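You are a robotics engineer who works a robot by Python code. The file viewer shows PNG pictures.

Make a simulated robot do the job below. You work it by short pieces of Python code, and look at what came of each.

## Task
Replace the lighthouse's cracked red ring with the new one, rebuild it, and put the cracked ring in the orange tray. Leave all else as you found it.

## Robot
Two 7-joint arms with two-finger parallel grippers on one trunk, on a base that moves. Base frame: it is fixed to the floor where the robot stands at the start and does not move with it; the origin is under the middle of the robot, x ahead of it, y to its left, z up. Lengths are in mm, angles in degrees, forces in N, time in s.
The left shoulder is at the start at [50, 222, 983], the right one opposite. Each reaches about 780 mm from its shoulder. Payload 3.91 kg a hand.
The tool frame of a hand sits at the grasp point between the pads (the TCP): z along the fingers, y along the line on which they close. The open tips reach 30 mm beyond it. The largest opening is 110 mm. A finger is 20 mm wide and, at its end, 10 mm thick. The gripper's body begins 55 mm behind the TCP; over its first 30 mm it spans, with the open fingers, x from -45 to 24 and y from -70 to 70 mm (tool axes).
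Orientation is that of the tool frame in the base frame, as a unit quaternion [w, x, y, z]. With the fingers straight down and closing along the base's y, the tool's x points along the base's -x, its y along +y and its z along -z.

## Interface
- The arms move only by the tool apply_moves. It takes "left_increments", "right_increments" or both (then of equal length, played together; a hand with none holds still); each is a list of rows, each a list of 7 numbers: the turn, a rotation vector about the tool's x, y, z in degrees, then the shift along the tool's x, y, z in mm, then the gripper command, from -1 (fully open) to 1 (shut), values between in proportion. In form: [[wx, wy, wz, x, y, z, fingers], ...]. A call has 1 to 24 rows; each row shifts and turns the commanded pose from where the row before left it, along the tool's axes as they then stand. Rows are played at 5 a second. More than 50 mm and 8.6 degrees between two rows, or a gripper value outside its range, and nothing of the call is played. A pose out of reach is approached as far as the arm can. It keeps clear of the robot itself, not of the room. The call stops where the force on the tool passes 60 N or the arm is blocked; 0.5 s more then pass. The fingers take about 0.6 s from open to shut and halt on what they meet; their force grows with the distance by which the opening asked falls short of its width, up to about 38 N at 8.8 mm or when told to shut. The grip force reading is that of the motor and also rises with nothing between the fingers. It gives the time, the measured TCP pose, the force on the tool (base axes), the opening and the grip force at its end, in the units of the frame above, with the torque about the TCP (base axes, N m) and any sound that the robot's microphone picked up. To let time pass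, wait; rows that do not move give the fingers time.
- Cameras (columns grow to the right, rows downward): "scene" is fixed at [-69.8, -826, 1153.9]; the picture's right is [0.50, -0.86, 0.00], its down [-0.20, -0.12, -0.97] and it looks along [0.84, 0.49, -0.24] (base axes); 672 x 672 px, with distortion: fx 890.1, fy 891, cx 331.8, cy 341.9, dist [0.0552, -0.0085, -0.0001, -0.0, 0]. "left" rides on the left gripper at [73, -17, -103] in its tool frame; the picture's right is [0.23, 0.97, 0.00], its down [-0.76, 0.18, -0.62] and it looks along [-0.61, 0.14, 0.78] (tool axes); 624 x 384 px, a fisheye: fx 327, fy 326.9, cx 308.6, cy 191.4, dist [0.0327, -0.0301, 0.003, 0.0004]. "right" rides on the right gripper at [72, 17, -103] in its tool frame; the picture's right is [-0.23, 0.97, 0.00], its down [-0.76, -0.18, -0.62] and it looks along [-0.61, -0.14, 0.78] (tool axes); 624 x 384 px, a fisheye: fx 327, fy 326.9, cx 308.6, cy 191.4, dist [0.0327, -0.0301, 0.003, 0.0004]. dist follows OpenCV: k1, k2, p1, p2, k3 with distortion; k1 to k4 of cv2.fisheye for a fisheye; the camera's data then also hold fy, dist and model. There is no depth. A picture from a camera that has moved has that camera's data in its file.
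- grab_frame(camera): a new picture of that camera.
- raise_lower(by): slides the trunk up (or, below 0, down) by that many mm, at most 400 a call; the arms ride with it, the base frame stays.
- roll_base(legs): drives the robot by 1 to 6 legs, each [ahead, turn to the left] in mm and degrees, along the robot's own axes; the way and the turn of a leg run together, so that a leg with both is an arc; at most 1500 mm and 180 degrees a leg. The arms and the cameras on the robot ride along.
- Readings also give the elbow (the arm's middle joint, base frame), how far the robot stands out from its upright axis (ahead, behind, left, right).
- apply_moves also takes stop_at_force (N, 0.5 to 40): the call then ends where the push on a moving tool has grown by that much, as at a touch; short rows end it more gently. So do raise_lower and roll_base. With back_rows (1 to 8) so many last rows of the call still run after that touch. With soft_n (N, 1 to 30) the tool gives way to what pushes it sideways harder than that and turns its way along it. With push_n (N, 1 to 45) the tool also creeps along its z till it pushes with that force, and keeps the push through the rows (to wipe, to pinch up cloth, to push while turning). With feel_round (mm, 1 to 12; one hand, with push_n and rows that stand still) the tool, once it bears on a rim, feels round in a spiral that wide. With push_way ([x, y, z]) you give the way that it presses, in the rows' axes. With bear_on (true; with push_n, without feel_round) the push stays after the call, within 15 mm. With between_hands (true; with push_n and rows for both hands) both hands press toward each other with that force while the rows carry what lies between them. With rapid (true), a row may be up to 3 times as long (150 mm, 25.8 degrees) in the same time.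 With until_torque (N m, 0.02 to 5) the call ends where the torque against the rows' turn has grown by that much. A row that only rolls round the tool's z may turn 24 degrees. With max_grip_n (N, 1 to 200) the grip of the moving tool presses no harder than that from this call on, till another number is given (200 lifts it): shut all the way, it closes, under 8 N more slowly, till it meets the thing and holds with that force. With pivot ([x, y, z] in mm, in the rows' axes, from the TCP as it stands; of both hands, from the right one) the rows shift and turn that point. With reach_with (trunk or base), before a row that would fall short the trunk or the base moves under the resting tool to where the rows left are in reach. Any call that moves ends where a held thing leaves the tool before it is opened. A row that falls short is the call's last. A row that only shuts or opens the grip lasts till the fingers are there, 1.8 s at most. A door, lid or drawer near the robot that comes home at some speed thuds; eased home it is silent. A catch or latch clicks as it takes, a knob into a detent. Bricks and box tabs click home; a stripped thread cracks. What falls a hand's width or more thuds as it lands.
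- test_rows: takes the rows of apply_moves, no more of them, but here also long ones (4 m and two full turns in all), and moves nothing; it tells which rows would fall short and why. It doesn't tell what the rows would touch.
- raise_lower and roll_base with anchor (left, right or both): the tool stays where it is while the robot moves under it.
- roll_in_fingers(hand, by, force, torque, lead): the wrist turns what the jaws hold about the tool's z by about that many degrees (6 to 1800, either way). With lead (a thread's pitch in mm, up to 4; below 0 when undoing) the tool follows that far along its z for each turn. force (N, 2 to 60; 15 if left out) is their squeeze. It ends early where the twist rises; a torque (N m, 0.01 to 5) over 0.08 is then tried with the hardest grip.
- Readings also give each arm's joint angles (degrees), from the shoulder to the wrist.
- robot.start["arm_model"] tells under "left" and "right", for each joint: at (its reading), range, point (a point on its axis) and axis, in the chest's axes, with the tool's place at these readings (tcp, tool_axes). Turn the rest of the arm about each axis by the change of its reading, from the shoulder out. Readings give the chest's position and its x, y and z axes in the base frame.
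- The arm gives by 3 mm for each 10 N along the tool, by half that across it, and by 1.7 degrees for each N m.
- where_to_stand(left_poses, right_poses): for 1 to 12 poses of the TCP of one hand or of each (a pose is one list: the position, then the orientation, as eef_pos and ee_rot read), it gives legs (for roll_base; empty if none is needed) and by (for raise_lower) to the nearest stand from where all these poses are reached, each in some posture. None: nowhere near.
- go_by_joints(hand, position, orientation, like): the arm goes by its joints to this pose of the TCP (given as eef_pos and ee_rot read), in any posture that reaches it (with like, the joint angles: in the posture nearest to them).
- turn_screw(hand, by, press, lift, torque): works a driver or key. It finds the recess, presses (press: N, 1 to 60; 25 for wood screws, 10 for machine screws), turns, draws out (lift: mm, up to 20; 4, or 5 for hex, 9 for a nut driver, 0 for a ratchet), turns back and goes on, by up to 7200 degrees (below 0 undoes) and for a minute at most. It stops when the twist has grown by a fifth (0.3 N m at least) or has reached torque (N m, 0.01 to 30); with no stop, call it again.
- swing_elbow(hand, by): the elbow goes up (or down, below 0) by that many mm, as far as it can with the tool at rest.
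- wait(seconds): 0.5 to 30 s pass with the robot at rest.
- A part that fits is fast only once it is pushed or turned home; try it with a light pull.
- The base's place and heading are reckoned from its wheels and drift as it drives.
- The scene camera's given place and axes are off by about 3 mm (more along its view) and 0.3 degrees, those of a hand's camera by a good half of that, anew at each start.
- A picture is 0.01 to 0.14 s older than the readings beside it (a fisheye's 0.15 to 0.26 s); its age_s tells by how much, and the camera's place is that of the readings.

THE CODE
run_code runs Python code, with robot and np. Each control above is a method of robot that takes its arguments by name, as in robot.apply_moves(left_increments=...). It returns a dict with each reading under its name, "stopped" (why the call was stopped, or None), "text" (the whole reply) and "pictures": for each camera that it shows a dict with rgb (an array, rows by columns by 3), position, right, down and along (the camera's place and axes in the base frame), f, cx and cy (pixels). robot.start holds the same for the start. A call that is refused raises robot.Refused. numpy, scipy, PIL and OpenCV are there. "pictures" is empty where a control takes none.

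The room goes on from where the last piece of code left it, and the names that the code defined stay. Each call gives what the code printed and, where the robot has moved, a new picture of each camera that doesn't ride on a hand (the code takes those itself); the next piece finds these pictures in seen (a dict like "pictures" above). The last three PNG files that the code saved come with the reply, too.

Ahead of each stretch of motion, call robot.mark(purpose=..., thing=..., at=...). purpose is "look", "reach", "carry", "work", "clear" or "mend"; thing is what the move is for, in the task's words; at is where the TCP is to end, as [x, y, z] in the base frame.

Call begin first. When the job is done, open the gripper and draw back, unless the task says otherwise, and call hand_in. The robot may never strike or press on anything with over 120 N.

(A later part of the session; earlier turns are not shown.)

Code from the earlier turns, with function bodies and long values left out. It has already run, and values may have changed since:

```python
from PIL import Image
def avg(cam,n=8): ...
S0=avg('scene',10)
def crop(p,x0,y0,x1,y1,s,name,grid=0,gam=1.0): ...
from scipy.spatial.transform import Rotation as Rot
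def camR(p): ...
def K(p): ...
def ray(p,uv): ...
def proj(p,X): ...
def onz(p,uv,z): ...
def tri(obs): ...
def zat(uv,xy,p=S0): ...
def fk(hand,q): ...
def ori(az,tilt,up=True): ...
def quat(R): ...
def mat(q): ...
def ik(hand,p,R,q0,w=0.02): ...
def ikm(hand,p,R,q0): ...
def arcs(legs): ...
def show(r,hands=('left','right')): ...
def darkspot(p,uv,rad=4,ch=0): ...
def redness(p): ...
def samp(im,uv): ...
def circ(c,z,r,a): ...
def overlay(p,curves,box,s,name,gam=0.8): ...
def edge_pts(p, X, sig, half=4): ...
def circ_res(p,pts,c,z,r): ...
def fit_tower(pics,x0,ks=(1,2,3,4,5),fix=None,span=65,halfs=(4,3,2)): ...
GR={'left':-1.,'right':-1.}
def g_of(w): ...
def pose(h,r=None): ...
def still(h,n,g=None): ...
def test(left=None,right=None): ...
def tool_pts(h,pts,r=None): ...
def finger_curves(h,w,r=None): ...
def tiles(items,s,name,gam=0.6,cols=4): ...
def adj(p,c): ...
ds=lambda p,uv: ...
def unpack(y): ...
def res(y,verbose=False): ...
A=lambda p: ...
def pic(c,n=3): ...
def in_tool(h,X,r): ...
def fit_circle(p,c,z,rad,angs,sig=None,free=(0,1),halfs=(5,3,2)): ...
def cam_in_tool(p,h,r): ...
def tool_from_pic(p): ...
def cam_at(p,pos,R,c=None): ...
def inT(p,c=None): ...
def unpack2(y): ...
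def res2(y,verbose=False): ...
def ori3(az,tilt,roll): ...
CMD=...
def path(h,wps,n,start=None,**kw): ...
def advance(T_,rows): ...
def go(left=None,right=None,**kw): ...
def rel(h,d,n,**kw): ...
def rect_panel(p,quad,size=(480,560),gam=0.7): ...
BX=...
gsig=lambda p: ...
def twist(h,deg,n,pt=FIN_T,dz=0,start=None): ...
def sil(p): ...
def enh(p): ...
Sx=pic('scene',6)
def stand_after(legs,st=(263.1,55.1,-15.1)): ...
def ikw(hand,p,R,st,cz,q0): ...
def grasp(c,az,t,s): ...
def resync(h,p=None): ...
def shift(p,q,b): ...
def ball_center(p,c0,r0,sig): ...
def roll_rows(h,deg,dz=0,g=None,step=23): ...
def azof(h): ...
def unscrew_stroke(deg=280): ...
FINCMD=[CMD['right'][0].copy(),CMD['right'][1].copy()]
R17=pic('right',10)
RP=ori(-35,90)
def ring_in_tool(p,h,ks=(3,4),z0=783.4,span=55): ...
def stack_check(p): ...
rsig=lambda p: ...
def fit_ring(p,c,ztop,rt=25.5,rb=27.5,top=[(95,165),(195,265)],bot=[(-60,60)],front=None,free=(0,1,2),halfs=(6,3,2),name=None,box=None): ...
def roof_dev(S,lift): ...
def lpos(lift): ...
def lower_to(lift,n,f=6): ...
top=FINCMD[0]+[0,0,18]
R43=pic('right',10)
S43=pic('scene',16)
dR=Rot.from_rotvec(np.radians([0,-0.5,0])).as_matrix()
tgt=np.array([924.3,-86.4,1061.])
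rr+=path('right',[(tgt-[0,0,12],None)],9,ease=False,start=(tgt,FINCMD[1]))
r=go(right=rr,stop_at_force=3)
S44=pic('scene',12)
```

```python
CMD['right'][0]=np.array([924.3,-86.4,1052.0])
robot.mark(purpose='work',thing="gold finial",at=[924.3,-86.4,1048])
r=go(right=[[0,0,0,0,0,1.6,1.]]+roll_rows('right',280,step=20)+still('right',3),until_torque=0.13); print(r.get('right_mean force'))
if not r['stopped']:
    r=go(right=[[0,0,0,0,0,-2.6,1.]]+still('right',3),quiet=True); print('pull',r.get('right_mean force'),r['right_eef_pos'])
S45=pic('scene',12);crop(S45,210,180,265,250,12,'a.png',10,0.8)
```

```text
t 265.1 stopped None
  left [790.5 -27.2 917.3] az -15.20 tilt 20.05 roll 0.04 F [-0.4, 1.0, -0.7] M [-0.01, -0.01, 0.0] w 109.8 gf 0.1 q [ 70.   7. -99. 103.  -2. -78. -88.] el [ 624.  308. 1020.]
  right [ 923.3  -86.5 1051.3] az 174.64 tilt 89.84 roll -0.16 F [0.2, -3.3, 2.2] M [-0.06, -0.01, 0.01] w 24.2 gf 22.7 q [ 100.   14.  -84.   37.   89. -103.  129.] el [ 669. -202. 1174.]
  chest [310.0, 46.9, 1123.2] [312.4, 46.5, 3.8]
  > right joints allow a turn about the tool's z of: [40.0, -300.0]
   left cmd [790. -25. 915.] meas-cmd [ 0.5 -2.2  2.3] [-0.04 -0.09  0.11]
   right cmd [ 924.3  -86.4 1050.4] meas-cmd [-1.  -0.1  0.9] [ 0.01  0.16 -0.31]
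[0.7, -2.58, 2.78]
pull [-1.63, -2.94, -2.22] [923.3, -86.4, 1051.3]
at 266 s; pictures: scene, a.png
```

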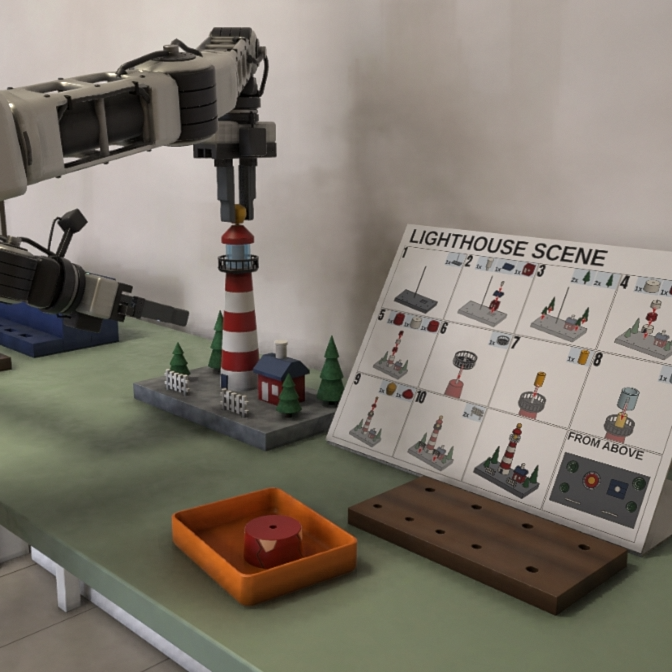

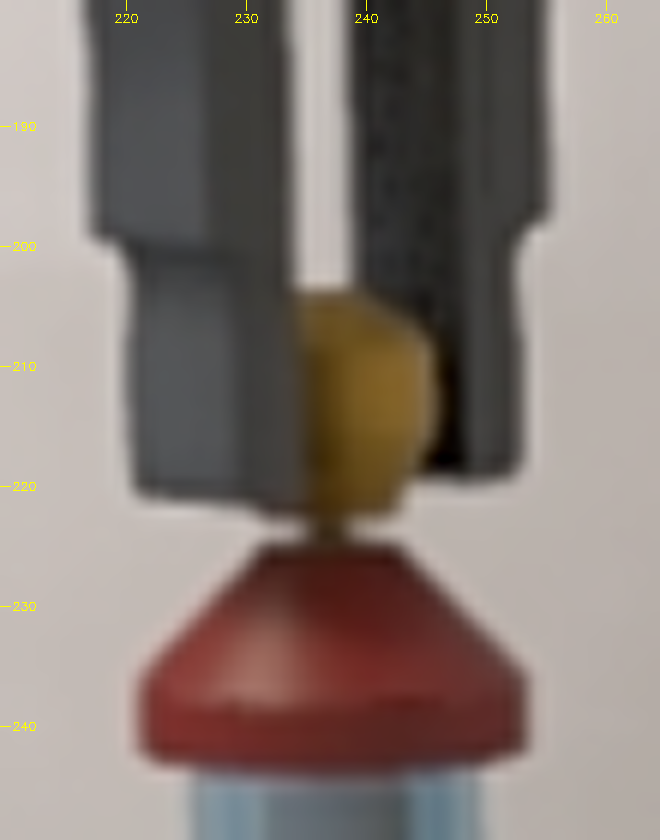

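```python
turned=280; zn=1051.2
for i in range(5):
    R_=CMD['right'][1]; d=R_.T@(np.array([924.2,-86.6,zn])-CMD['right'][0])
    GR['right']=g_of(35)
    rr=[[0,0,0,*map(float,d),1.]]+still('right',1)+roll_rows('right',-280)
    r=go(right=rr,quiet=True)
    if r['stopped']: show(r); break
    r=go(right=[[0,0,0,0,0,0,1.]],max_grip_n=25,quiet=True)
    r=go(right=[[0,0,0,0,0,1.0,1.]]+roll_rows('right',280,step=22)+still('right',2),until_torque=0.08,quiet=True); turned+=280; zn-=0.78
    print(turned,r['stopped'],r['right_eef_pos'],r.get('right_mean force'),r['right_moment'],r['right_grip_width'],np.round(r['right_joint angles']))
    if r['stopped'] or turned>=1400: break
show(r)
S46=pic('scene',12);crop(S46,210,180,265,250,12,'a.png',10,0.8)
for k in ('cornerL','cornerR'): print(k,shift(Sx,S46,BX[k]))
```

```text
560 None [923.1, -86.9, 1049.5] [0.74, -0.24, 2.82] [0.01, 0.06, 0.01] 23.9 [  99.   14.  -81.   38.   86. -104.  129.]
840 None [924.5, -86.5, 1048.7] [-0.87, -0.01, 0.5] [-0.01, 0.0, -0.02] 23.6 [ 100.   14.  -83.   38.   88. -103.  129.]
1120 None [924.5, -88.2, 1048.0] [-0.25, 0.1, 0.0] [0.03, 0.01, 0.06] 23.7 [  99.   14.  -82.   38.   88. -103.  129.]
1400 None [924.3, -86.9, 1047.0] [0.6, 0.14, -0.14] [-0.02, 0.01, 0.0] 23.8 [  99.   14.  -83.   38.   89. -103.  129.]
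t 297.5 stopped None
  left [790.8 -26.8 917. ] az -15.13 tilt 20.20 roll 0.13 F [-0.5, 0.5, -0.5] M [0.02, 0.0, 0.02] w 109.8 gf 0.0 q [ 70.   7. -99. 103.  -2. -78. -88.] el [ 621.  307. 1021.]
  right [ 924.3  -86.9 1047. ] az -95.28 tilt 89.84 roll 0.01 F [1.9, -0.1, -0.4] M [-0.02, 0.01, 0.0] w 23.8 gf 22.5 q [  99.   14.  -83.   38.   89. -103.  129.] el [ 668. -202. 1174.]
  chest [310.2, 47.9, 1123.8] [312.4, 46.5, 3.8]
  > right joints allow a turn about the tool's z of: [40.0, -300.0]
cornerL (array([ 0.09, -0.22], dtype=float32), 0.99)
cornerR (array([0.15, 0.07], dtype=float32), 0.988)
at 298 s; pictures: scene, a.png
```

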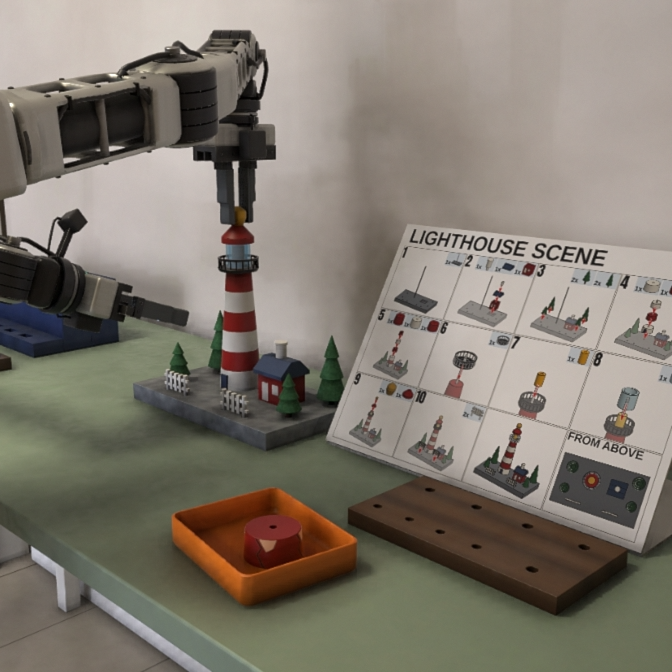

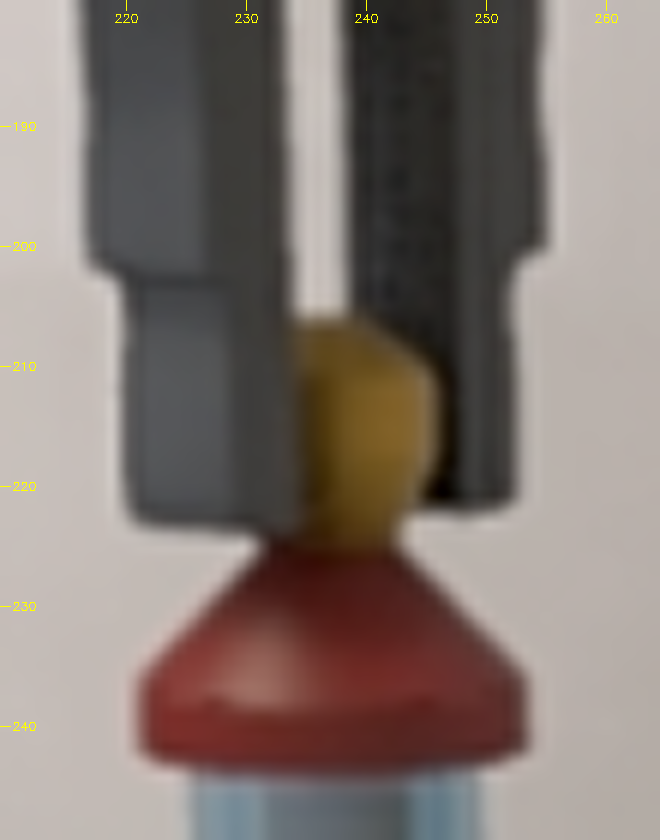

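```python
GR['right']=g_of(35)
r=go(right=[[0,0,0,0,0,-0.5,1.]]+still('right',1)+roll_rows('right',-130),quiet=True)
r=go(right=[[0,0,0,0,0,0,1.]]+still('right',1,1.),max_grip_n=200,quiet=True); print(r['right_moment'],r['right_gripper_force'])
r=go(right=roll_rows('right',120,step=5),until_torque=0.17)
print(r['text'][r['text'].find('right_eef'):])
```

```text
[0.02, -0.06, 0.03] 37.6
t 305.4 stopped stopped in row 13 (right hand): the torque grew by the amount asked; the commanded pose is now the measured one
  left [790.7 -26.8 917. ] az -15.20 tilt 20.21 roll 0.06 F [0.1, 0.4, -0.1] M [-0.01, 0.0, 0.01] w 109.8 gf 0.0 q [ 70.   7. -99. 103.  -3. -78. -88.] el [ 623.  307. 1021.]
  right [ 923.2  -86.5 1047.3] az 74.81 tilt 89.89 roll 0.11 F [0.1, -0.2, 0.8] M [0.05, -0.02, -0.1] w 23.4 gf 38.1 q [  98.   14.  -80.   38.   86. -104.   59.] el [ 669. -202. 1172.]
  chest [310.7, 47.4, 1124.9] [312.4, 46.5, 3.8]
  > right joints allow a turn about the tool's z of: [110.0, -230.0]
  > stopped in row 13 (right hand): the torque grew by the amount asked; the commanded pose is now the measured one
   left cmd [790. -25. 915.] meas-cmd [ 0.7 -1.8  2. ] [-0.02  0.06  0.12]
   right cmd [ 923.2  -86.5 1047.3] meas-cmd [0. 0. 0.] [ 0.08 -0.09 60.02]
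right_eef_pos: [923.2, -86.5, 1047.3]
right_ee_rot: [0.0, 0.262, 0.965, 0.001]
right_force: [0.1, -0.2, 0.8]
right_moment: [0.05, -0.02, -0.1]
right_grip_width: 23.4
right_gripper_force: 38.1
right_joint angles: [98.4, 13.7, -80.2, 38.2, 85.9, -103.7, 58.8]
right_elbow: [668.8, -202.0, 1171.9]
right joints allow a turn about the tool's z of: [110.0, -230.0]
trunk travel left (down, up): [-367.0, 116.0]
robot x, y, heading: [312.4, 46.5, 3.8]
stands out: [654.0, 293.0, 293.0, 338.0]
chest position: [310.7, 47.4, 1124.9]
chest axes: [[0.9978, 0.0663, 0.0], [-0.0663, 0.9978, 0.0], [0.0, 0.0, 1.0]]
stopped in row 13 (right hand): the torque grew by the amount asked; the commanded pose is now the measured one
at 305 s; pictures: scene
```

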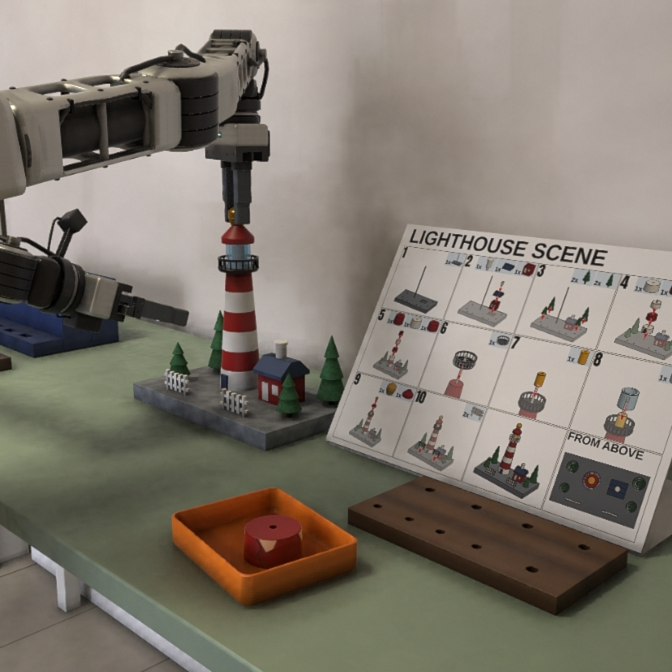

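```python
resync('right')
r=go(right=roll_rows('right',3.5,step=1.8)+still('right',2),quiet=True); print(r['stopped'],r['right_moment'],r.get('right_mean force'))
r=go(right=[[0,0,-0.5,0,0,-3,1.]]+still('right',3),quiet=True); print(r['stopped'],r['right_moment'],r.get('right_mean force'),r['right_eef_pos'])
S47=pic('scene',12);crop(S47,210,180,265,250,12,'a.png',10,0.8)
for k in ('cornerL','cornerR'): print(k,shift(S46,S47,BX[k]))
```

```text
None [0.04, -0.04, 0.16] [0.52, -0.33, -0.28]
None [0.07, -0.01, -0.01] [-2.04, 0.36, -6.8] [923.2, -86.5, 1047.3]
cornerL (array([ 0.03, -0.01], dtype=float32), 0.999)
cornerR (array([-0.09,  0.07], dtype=float32), 0.994)
at 307 s; pictures: scene, a.png
```

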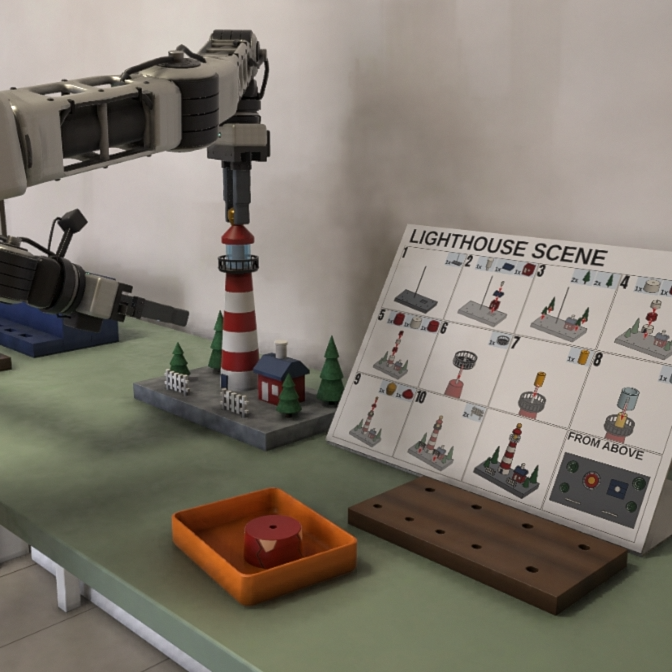

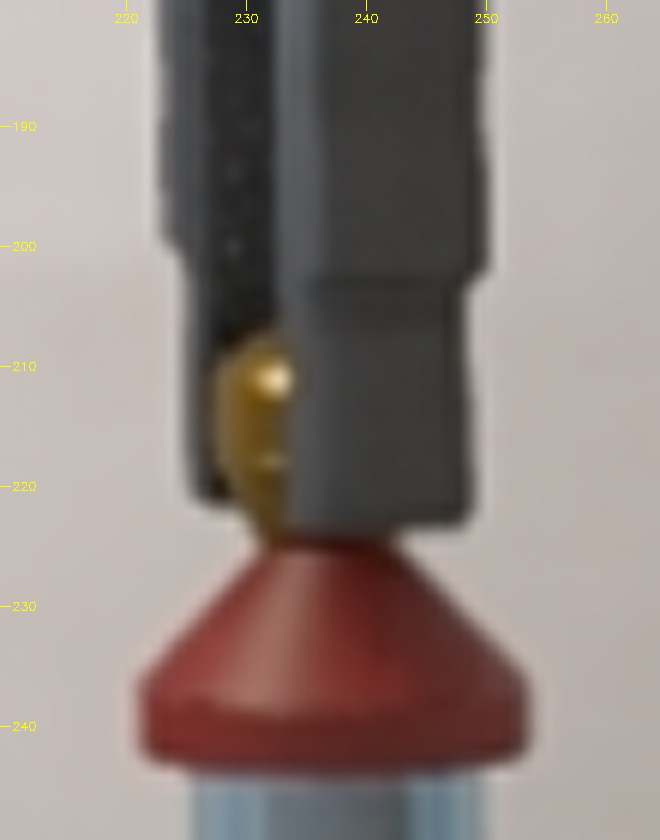

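```python
r=go(right=[[0,0,0,0,0,3,1.]]+roll_rows('right',9,step=3)+still('right',2),quiet=True); print(r['stopped'],r['right_moment'],r.get('right_mean force'),repr(r['text'][-120:]))
robot.mark(purpose='clear',thing="lighthouse",at=[790,-150,1110])
r1=[[0,0,0,0,0,0,g_of(32)],[0,0,0,0,0,0,g_of(44)]]; GR['right']=g_of(44)
p0=CMD['right'][0]
r2=path('right',[(p0+[-2,0,38],None),(p0+[-135,-60,62],None)],11,grip=-1.,gspan=(0.2,0.9))
test(right=r1+r2)
r=go(right=r1+r2)
SF=pic('scene',16);LF=pic('left',6)
Image.fromarray(np.hstack([crop(S0,120,190,360,460,3,'/tmp/_t.png',0,0.8),crop(SF,120,190,360,460,3,'/tmp/_t.png',0,0.8)])).save('a.png')
crop(LF,0,0,624,384,2,'b.png',0,0.7)
for k,b in {**BX,'tray':(335,535,365,580),'board':(540,590,575,620),'blue':(80,275,125,345)}.items(): print(k,shift(S0,SF,b))
```

```text
None [-0.03, -0.01, 0.19] [0.19, -0.83, 0.18] '39.0]\nchest position: [310.8, 47.4, 1124.9]\nchest axes: [[0.9978, 0.0664, 0.0], [-0.0664, 0.9978, 0.0], [0.0, 0.0, 1.0]]'
every row is in reach
t 311.9 stopped None
  left [790.9 -26.7 917.1] az -15.20 tilt 20.05 roll 0.04 F [-0.4, 0.2, 0.6] M [-0.01, -0.01, -0.01] w 109.8 gf 0.0 q [ 70.   7. -99. 103.  -2. -78. -88.] el [ 623.  308. 1015.]
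  right [ 789.4 -148.4 1111.9] az 113.95 tilt 89.84 roll 0.07 F [-0.7, -0.3, 0.1] M [0.0, 0.0, 0.0] w 109.8 gf 0.1 q [ 114.   43.  -91.   87.  107. -106.   92.] el [ 600. -346. 1216.]
  chest [309.6, 46.8, 1123.3] [312.4, 46.5, 3.8]
  > right joints allow a turn about the tool's z of: [80.0, -260.0]
   left cmd [790. -25. 915.] meas-cmd [ 0.9 -1.7  2.1] [-0.04 -0.09  0.11]
   right cmd [ 788.67 -147.14 1108.86] meas-cmd [ 0.73 -1.26  3.04] [0.11 0.07 0.25]
cornerL (array([ 1.51, -0.5 ], dtype=float32), 0.992)
cornerR (array([-0.6 , -0.16], dtype=float32), 0.988)
treeBR (array([ 0.08, -0.09], dtype=float32), 0.996)
fence (array([ 0.05, -0.46], dtype=float32), 0.908)
fin (array([ 0.92, -0.1 ], dtype=float32), 0.995)
roof (array([ 1.21, -0.19], dtype=float32), 0.995)
gal (array([ 1.31, -0.29], dtype=float32), 0.948)
card (array([ 0.01, -0.01], dtype=float32), 0.932)
tray (array([-0.54,  0.32], dtype=float32), 0.91)
board (array([-0.05, -0.05], dtype=float32), 0.998)
blue (array([12.74, -2.87], dtype=float32), 0.464)
at 312 s; pictures: scene, _t.png, a.png, b.png
```

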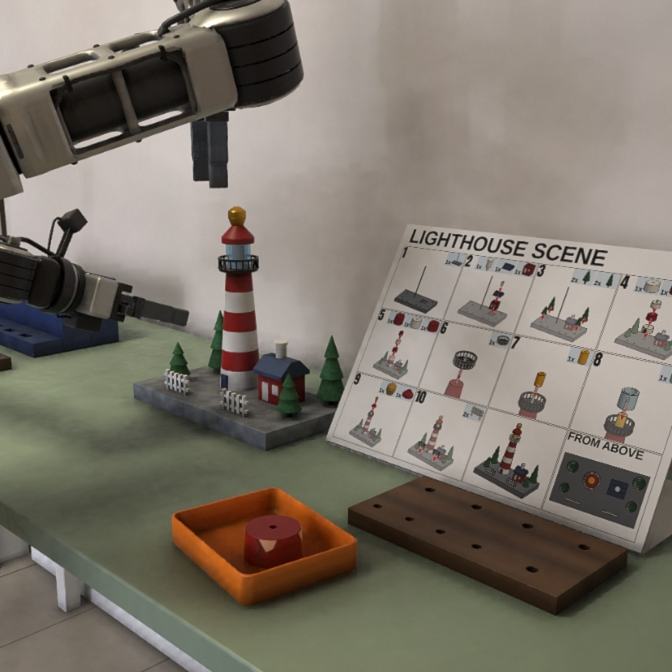

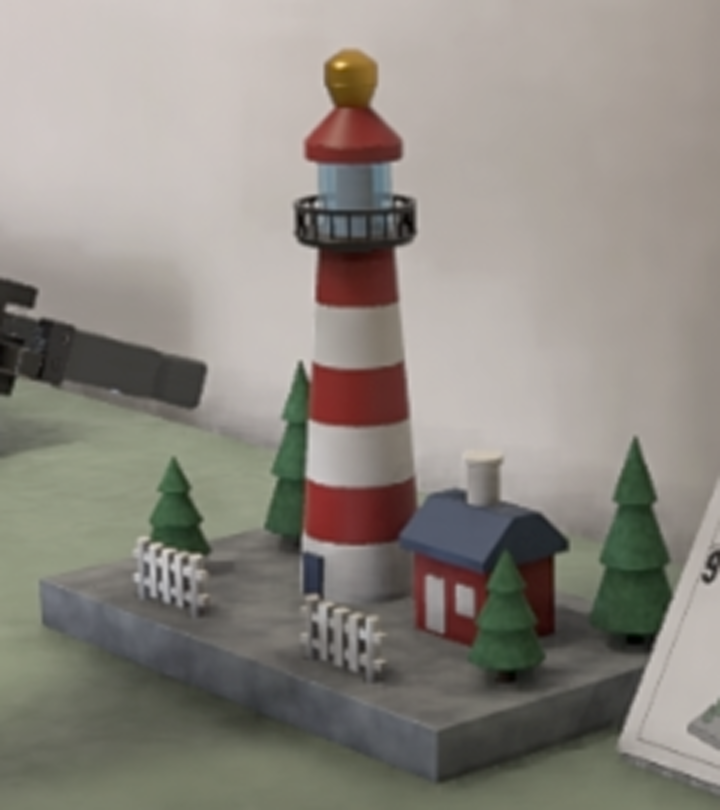

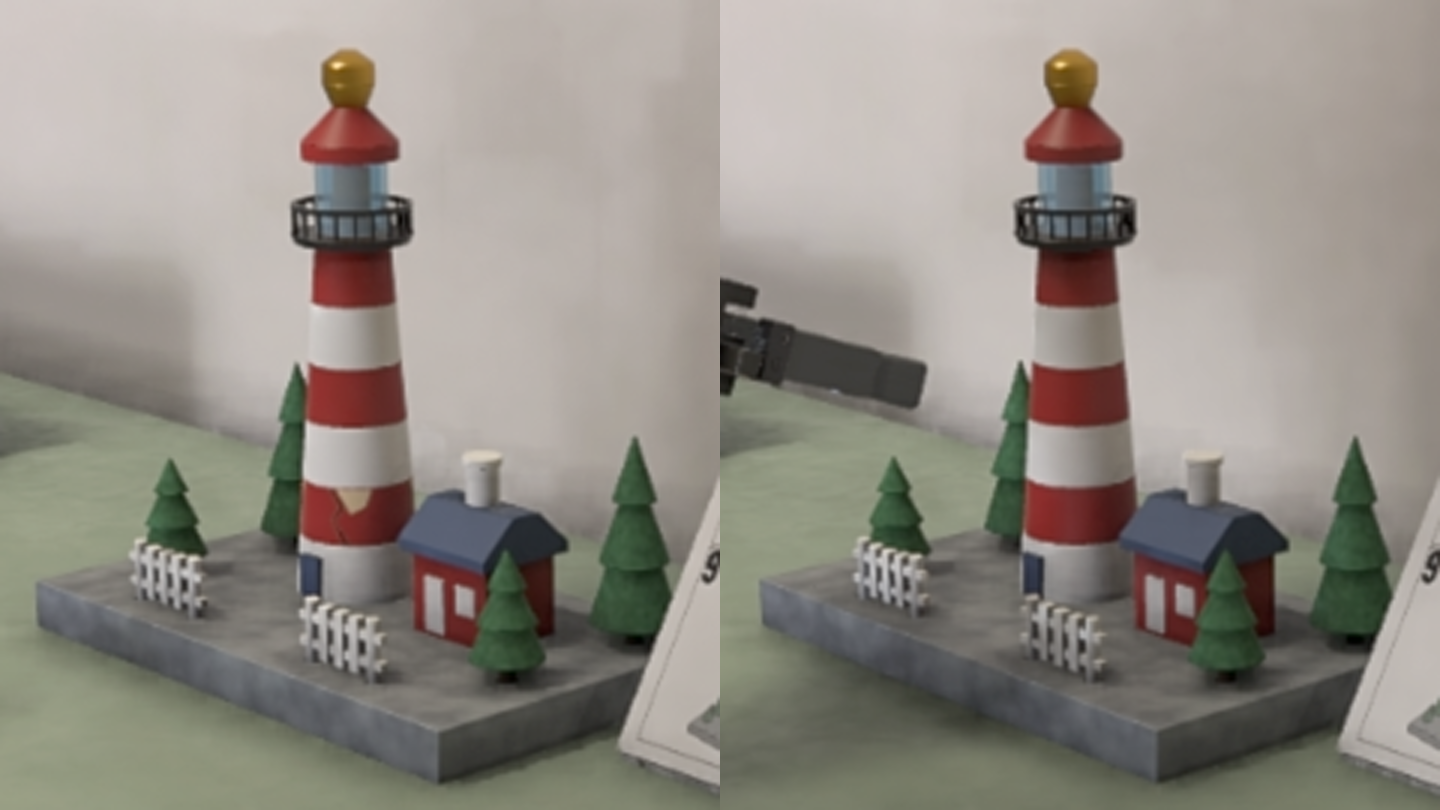

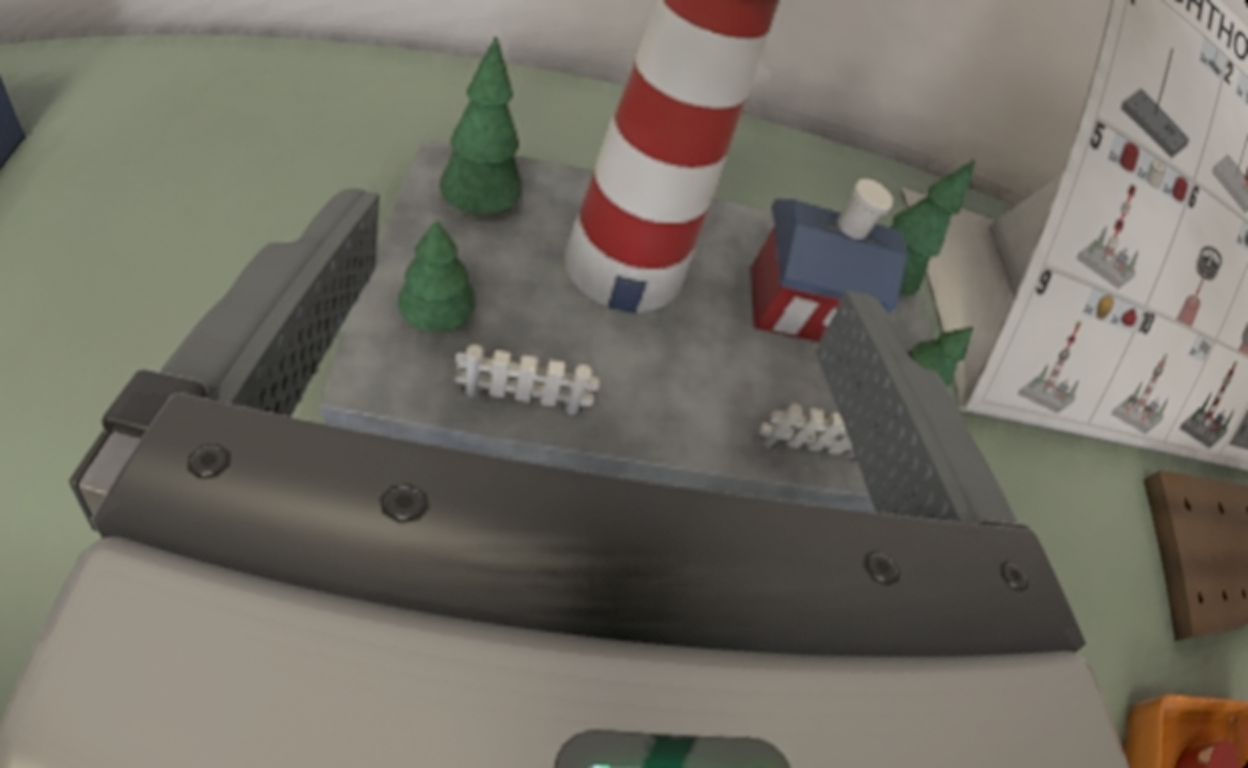

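Request:
hand_in()

```text
Handed in.
```

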